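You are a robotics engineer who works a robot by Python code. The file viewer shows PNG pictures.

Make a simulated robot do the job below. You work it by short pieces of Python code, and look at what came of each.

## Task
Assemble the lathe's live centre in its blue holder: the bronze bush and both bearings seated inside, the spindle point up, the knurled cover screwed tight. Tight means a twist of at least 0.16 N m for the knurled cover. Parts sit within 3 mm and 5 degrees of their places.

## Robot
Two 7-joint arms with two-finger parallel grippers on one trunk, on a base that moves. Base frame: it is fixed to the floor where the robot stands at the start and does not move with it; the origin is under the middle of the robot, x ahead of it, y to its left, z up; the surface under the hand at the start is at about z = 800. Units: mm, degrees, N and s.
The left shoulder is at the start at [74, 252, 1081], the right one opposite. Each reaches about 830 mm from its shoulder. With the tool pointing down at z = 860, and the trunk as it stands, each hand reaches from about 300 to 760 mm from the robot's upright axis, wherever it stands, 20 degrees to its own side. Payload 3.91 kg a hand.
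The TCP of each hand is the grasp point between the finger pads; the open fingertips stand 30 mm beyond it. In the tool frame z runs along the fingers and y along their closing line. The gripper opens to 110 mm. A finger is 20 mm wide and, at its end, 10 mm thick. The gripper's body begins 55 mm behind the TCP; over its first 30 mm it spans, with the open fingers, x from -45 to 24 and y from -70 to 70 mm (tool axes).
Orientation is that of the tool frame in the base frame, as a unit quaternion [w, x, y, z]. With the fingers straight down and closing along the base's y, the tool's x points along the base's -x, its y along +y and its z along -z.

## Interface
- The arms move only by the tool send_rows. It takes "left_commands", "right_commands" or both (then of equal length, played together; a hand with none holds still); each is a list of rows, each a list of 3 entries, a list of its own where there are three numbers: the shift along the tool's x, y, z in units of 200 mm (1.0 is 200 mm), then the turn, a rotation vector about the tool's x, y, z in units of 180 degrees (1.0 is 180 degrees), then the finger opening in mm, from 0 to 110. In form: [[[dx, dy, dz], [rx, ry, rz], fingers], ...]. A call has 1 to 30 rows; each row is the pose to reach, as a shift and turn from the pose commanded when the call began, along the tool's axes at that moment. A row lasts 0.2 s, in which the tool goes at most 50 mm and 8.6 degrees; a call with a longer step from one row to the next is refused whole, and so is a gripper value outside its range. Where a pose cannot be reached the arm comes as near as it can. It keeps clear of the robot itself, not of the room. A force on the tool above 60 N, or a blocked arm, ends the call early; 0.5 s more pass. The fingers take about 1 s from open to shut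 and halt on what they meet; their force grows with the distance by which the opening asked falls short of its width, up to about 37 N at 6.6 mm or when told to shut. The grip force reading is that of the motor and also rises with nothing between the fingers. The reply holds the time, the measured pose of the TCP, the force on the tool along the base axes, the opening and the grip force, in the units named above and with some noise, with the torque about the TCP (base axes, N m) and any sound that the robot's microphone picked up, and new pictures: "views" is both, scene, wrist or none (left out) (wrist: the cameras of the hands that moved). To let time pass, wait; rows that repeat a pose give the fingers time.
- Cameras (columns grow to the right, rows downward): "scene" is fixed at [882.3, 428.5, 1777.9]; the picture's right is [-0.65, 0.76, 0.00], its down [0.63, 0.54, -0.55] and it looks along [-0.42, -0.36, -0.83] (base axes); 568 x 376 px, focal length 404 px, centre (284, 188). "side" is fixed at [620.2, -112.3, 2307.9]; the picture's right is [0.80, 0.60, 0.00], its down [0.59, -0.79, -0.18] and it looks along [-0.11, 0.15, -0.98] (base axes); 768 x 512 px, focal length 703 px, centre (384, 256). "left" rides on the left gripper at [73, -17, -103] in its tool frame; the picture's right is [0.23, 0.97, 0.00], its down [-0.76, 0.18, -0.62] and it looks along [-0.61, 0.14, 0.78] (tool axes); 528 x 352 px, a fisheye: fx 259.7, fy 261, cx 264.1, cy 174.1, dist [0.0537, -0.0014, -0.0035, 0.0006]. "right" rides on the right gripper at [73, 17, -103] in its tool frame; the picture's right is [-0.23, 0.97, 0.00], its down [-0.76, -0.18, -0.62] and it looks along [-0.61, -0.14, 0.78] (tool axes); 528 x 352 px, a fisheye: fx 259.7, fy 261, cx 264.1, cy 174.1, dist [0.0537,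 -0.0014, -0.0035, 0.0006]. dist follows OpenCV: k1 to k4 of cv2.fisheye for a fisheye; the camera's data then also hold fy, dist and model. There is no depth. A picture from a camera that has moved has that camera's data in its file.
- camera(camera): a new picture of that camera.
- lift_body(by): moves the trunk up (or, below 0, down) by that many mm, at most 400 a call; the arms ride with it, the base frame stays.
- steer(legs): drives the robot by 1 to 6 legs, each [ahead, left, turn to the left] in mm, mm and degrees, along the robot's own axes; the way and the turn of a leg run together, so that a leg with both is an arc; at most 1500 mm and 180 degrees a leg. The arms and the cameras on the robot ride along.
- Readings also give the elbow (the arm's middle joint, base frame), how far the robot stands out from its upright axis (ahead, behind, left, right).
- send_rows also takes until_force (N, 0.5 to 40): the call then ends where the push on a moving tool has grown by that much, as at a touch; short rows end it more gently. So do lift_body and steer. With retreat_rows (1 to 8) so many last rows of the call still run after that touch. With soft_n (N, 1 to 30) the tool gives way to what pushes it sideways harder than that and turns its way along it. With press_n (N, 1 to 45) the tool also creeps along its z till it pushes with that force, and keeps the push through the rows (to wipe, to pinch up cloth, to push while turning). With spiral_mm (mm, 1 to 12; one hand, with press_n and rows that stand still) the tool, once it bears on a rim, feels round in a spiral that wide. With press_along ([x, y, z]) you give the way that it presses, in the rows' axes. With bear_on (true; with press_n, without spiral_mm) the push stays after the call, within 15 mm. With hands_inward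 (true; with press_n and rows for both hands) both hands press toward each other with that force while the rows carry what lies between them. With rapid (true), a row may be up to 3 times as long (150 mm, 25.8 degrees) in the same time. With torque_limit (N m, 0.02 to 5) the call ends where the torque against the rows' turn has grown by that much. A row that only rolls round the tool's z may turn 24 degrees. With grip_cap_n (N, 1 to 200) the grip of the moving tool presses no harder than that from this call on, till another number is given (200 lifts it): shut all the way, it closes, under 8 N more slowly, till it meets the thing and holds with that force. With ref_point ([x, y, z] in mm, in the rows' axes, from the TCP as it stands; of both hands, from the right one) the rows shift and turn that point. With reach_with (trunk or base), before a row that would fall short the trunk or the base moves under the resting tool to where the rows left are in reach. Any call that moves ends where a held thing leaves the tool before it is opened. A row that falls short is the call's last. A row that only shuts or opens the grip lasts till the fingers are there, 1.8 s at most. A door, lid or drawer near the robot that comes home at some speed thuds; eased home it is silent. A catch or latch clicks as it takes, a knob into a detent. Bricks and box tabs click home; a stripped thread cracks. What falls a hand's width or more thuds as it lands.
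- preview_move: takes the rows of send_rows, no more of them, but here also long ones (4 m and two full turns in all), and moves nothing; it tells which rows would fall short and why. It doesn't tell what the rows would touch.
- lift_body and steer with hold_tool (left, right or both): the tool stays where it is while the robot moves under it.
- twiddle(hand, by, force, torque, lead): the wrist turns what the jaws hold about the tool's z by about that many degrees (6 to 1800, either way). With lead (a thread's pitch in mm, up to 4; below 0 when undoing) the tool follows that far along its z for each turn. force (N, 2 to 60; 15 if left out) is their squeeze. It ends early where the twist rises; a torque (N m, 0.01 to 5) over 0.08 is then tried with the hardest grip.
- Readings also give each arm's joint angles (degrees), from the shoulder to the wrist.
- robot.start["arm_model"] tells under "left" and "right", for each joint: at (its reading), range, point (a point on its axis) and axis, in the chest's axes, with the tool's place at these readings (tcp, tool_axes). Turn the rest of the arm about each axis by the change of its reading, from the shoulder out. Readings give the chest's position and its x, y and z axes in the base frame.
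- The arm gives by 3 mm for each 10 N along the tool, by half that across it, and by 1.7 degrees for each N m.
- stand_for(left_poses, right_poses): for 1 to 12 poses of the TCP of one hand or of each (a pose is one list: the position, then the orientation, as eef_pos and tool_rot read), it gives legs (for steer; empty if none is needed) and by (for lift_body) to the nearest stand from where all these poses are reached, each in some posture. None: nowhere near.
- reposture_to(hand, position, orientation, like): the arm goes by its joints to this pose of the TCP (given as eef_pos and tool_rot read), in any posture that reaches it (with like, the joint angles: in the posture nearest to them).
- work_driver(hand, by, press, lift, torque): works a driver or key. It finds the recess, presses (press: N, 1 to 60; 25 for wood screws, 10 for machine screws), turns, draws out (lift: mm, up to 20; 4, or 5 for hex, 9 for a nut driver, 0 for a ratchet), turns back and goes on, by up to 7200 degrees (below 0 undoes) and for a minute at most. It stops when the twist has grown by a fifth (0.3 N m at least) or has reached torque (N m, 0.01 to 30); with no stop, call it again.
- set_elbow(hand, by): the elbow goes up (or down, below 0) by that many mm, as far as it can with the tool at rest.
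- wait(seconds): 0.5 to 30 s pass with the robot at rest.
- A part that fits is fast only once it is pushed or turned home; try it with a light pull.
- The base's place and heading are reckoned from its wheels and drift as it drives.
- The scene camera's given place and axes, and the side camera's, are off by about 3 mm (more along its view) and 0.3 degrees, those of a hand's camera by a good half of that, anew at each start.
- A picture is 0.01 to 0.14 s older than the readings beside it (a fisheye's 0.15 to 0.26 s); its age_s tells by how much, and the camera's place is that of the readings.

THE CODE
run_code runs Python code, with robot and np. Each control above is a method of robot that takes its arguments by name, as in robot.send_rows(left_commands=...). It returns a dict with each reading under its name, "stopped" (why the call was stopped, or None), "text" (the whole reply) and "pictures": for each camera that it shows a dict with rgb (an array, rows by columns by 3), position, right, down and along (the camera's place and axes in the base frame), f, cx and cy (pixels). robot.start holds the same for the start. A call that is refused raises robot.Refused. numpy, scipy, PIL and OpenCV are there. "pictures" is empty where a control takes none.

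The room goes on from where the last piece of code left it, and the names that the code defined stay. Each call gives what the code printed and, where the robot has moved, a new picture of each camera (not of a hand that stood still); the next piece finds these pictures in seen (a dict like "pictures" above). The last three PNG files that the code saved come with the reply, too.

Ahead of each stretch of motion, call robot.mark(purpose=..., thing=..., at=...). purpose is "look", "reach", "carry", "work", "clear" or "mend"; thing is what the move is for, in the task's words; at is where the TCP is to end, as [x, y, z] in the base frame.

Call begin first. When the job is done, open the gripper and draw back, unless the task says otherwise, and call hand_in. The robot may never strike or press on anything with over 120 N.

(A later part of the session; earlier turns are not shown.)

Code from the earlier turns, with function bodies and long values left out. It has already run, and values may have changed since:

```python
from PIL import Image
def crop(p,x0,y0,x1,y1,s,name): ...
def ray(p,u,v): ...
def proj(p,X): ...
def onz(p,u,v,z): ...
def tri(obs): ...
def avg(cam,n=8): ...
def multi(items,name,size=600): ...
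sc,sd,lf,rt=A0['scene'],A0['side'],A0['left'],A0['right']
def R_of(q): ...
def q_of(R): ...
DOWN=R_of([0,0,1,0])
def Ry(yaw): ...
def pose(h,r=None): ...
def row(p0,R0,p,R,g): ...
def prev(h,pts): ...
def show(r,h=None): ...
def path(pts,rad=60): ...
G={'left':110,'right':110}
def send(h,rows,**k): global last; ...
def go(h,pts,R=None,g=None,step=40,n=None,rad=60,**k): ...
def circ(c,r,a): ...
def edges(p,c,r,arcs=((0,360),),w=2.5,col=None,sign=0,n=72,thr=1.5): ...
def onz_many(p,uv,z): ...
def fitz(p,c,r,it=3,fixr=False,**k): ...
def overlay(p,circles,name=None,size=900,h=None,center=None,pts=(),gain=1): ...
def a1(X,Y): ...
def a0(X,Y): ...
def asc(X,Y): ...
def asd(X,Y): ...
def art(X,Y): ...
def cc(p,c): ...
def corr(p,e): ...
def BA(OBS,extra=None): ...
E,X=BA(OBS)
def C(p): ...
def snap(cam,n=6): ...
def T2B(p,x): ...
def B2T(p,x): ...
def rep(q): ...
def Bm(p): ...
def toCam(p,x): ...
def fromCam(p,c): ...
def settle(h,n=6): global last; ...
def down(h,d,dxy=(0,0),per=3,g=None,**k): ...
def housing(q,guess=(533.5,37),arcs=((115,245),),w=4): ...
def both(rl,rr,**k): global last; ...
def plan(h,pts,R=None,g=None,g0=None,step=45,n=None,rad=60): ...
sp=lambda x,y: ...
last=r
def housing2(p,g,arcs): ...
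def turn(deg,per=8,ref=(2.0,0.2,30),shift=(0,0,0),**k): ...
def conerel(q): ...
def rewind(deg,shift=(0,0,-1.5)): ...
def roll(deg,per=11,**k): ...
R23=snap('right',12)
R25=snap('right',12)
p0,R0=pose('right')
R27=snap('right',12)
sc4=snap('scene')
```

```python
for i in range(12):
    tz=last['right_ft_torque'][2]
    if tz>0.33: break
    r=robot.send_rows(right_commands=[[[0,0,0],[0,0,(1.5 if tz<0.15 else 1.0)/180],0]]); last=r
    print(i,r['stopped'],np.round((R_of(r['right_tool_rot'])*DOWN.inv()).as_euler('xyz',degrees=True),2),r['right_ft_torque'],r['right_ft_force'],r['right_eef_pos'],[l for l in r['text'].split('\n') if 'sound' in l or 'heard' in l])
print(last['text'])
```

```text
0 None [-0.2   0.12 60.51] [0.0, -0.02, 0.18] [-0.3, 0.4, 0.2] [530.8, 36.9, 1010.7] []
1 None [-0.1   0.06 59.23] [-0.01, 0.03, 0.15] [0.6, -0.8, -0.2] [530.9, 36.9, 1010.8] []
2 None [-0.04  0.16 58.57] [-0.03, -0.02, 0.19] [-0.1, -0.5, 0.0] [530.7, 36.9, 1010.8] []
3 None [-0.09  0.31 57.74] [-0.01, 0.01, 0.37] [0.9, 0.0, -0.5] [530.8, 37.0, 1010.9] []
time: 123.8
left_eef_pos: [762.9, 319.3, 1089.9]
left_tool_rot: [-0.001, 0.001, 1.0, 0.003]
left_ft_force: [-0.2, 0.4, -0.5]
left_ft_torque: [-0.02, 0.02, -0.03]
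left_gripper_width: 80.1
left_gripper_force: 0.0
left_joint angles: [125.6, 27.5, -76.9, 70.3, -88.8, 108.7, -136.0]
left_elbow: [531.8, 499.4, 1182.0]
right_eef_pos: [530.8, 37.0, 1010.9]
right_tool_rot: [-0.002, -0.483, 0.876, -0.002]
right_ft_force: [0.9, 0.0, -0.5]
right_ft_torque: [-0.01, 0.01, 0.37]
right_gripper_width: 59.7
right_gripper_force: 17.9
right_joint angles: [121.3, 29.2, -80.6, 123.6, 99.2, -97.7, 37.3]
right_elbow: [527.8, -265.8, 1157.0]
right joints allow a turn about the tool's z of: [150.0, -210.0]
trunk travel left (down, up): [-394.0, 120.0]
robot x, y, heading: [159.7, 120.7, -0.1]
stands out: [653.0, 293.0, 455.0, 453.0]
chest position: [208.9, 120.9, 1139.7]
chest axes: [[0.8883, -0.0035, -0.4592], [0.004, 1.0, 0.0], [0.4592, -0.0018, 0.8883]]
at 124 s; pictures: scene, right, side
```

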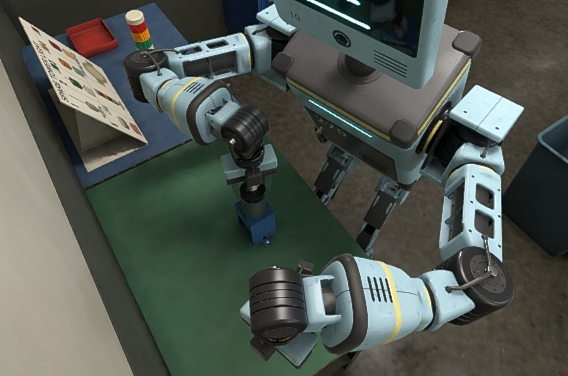

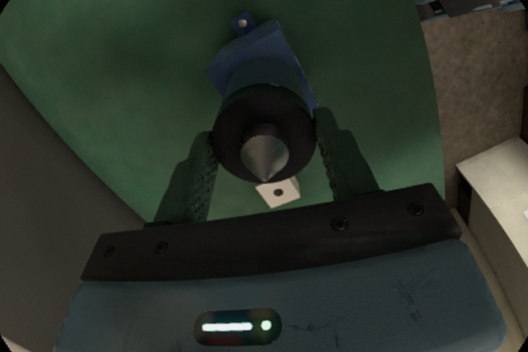

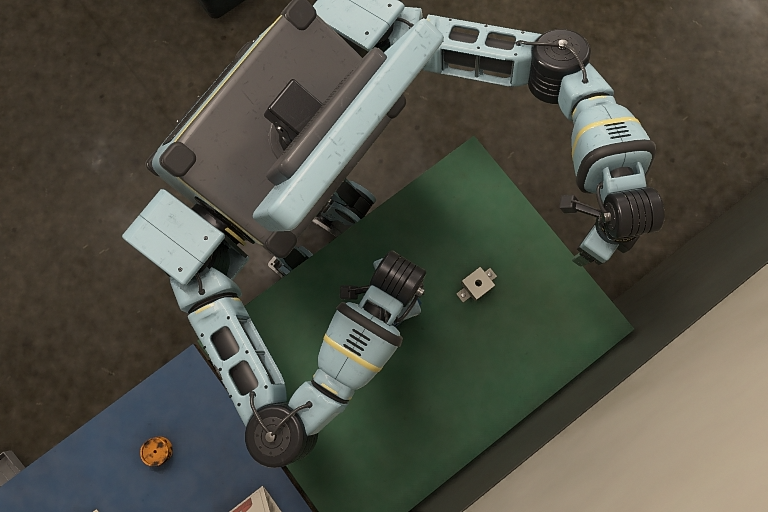

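```python
last=robot.wait(seconds=0.8); show(last,'right')
```

```text
t 124.6 stopped: None
right [530.9, 36.9, 1010.9] rot [ 0.01  0.26 57.64] F [0.0, -0.1, 0.0] T [0.0, -0.03, 0.37] w 59.4 gf 18.0 q [121.3, 29.2, -80.6, 123.6, 99.2, -97.7, 37.4]
  | left_mean force: [0.0, 0.13, 0.34]
  | right_mean force: [0.52, -0.28, 0.31]
  | chest position: [208.9, 120.8, 1139.7]
at 125 s; pictures: scene, side
```

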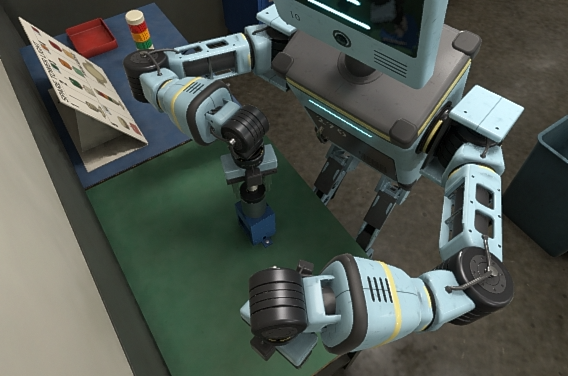

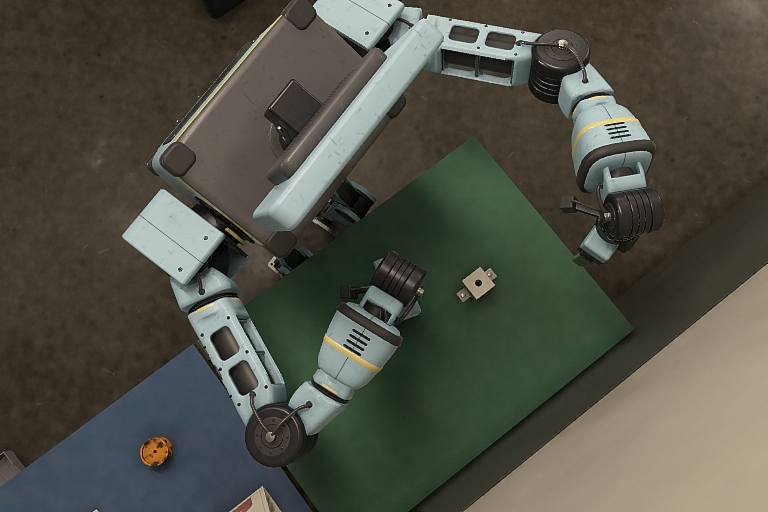

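```python
robot.mark(purpose='clear',thing='knurled cover',at=[560,-100,1120])
p0,R0=pose('right')
rows=[[[0,0,0],[0,0,0],72]]+plan('right',[p0+[0,0,95],[560,-100,1120]],R0,n=10,rad=40)
for i,x in enumerate(rows): x[2]=float(np.interp(i,[0,5],[72,100]))
send('right',rows)
R28=snap('right'); sc5=snap('scene'); sd5=snap('side')
x,y=X['hous'][:2]
i1=overlay(C(sc5),[([x,y,975.3],30),([x,y,989.3],29.3),([x,y,1003],12.4)],pts=[[x,y,1024.5]],size=700,h=30,gain=1.6)
u,v=proj(R28,[531,36,990])[0]
multi([(sd5,396,297,30),(R28,int(u),int(v),55)],'a.png',700)
Image.fromarray(np.hstack([i1,np.array(Image.open('a.png'))])).save('a.png')
```

```text
t 128.0 stopped: None
right [558.8, -100.8, 1120.8] rot [-0.1   0.05 56.72] F [0.3, 0.8, 0.2] T [-0.01, 0.0, 0.03] w 100.6 gf 0.1 q [139.3, 50.9, -82.0, 118.3, 114.7, -104.8, 14.7]
  | right joints allow a turn about the tool's z of: [160.0, -190.0]
  | chest position: [208.8, 120.9, 1139.6]
at 128 s; pictures: scene, right, side
```

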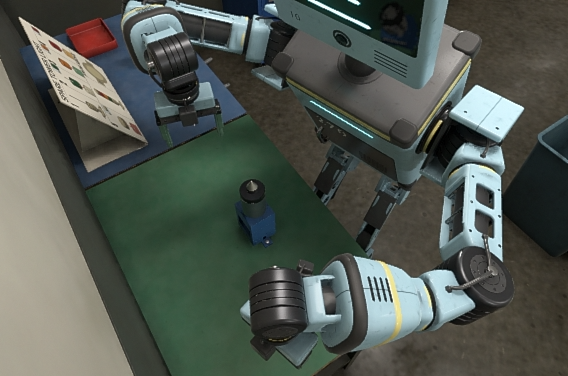

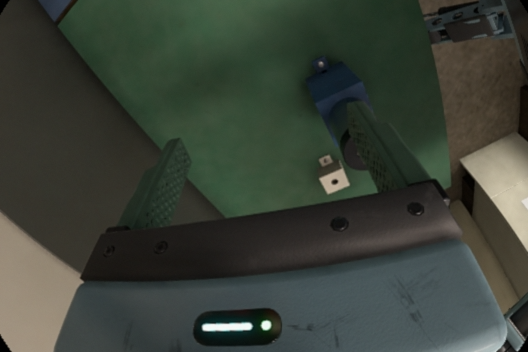

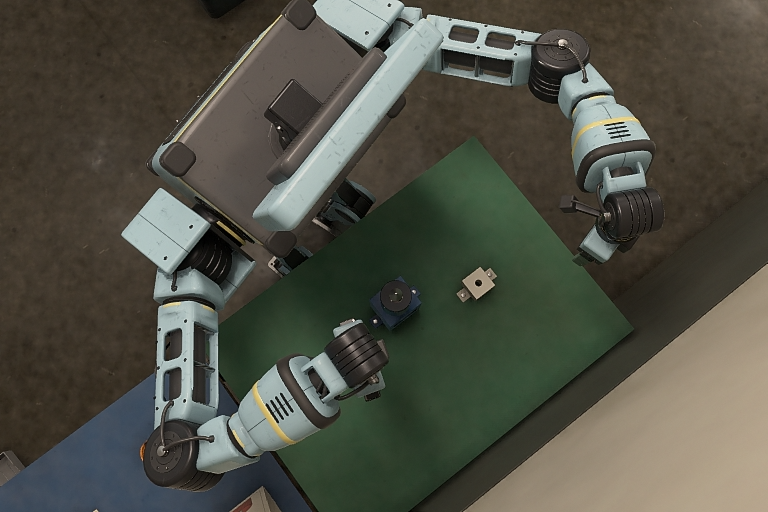

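```python
multi([(sd5,396,297,30)],'f1.png',700)
Image.fromarray(np.hstack([i1,np.array(Image.open('f1.png'))])).save('f1.png')
Image.fromarray(np.hstack([sc['rgb'][:200,:260],sc5['rgb'][:200,:260]]).astype(np.uint8)).resize((1560,600),Image.BICUBIC).save('f2.png')
```

```text
at 128 s; pictures: f1.png, f2.png
```

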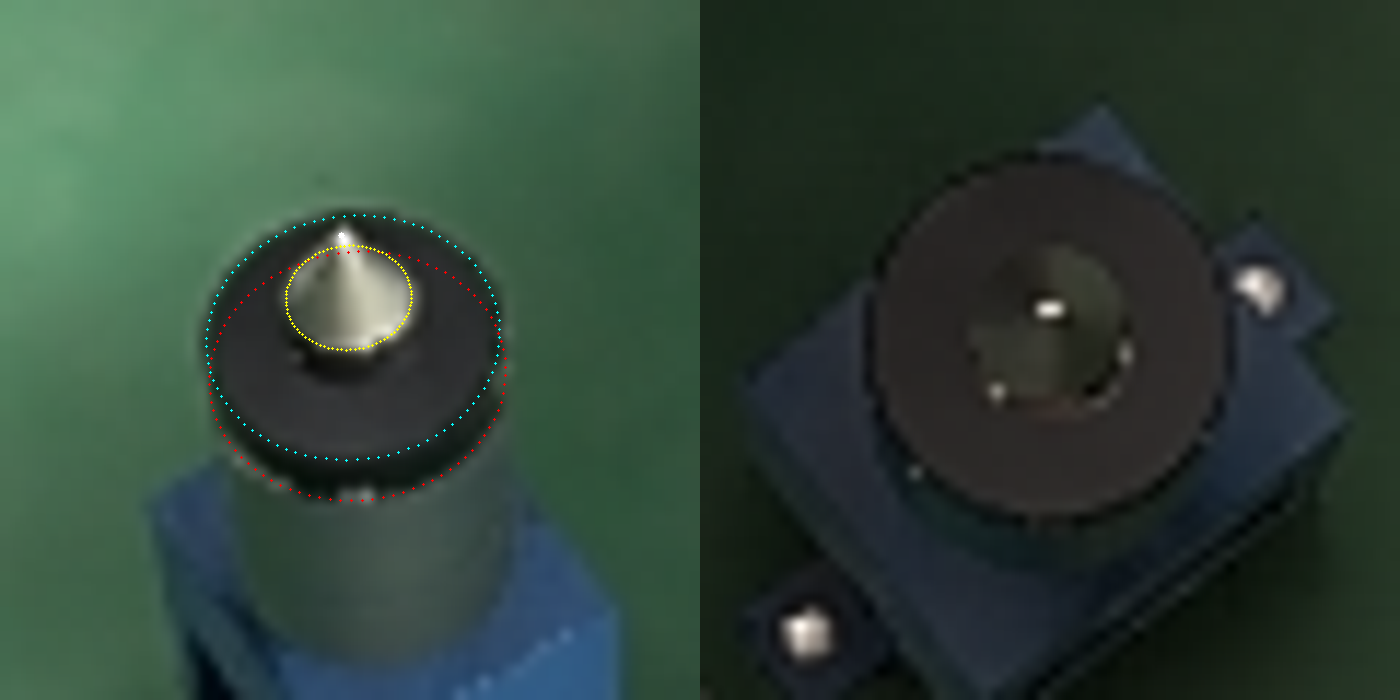

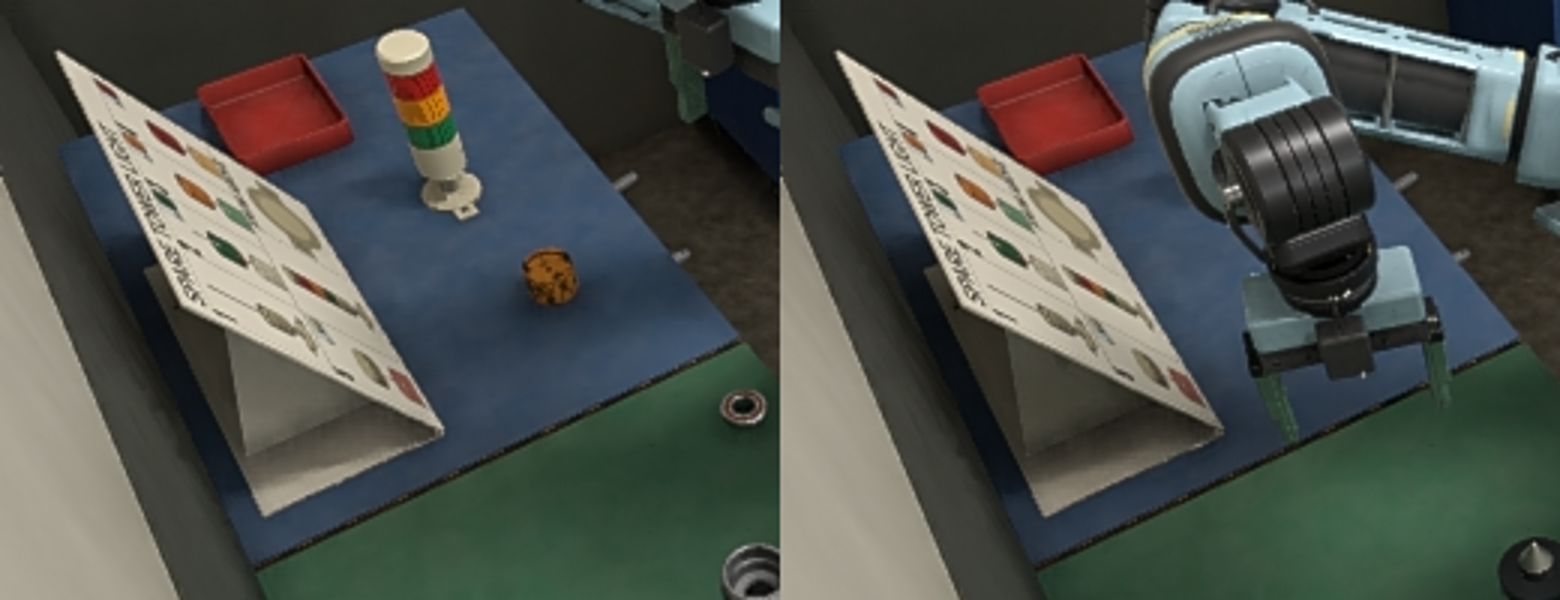

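Request:
hand_in()

```text
Handed in.
```

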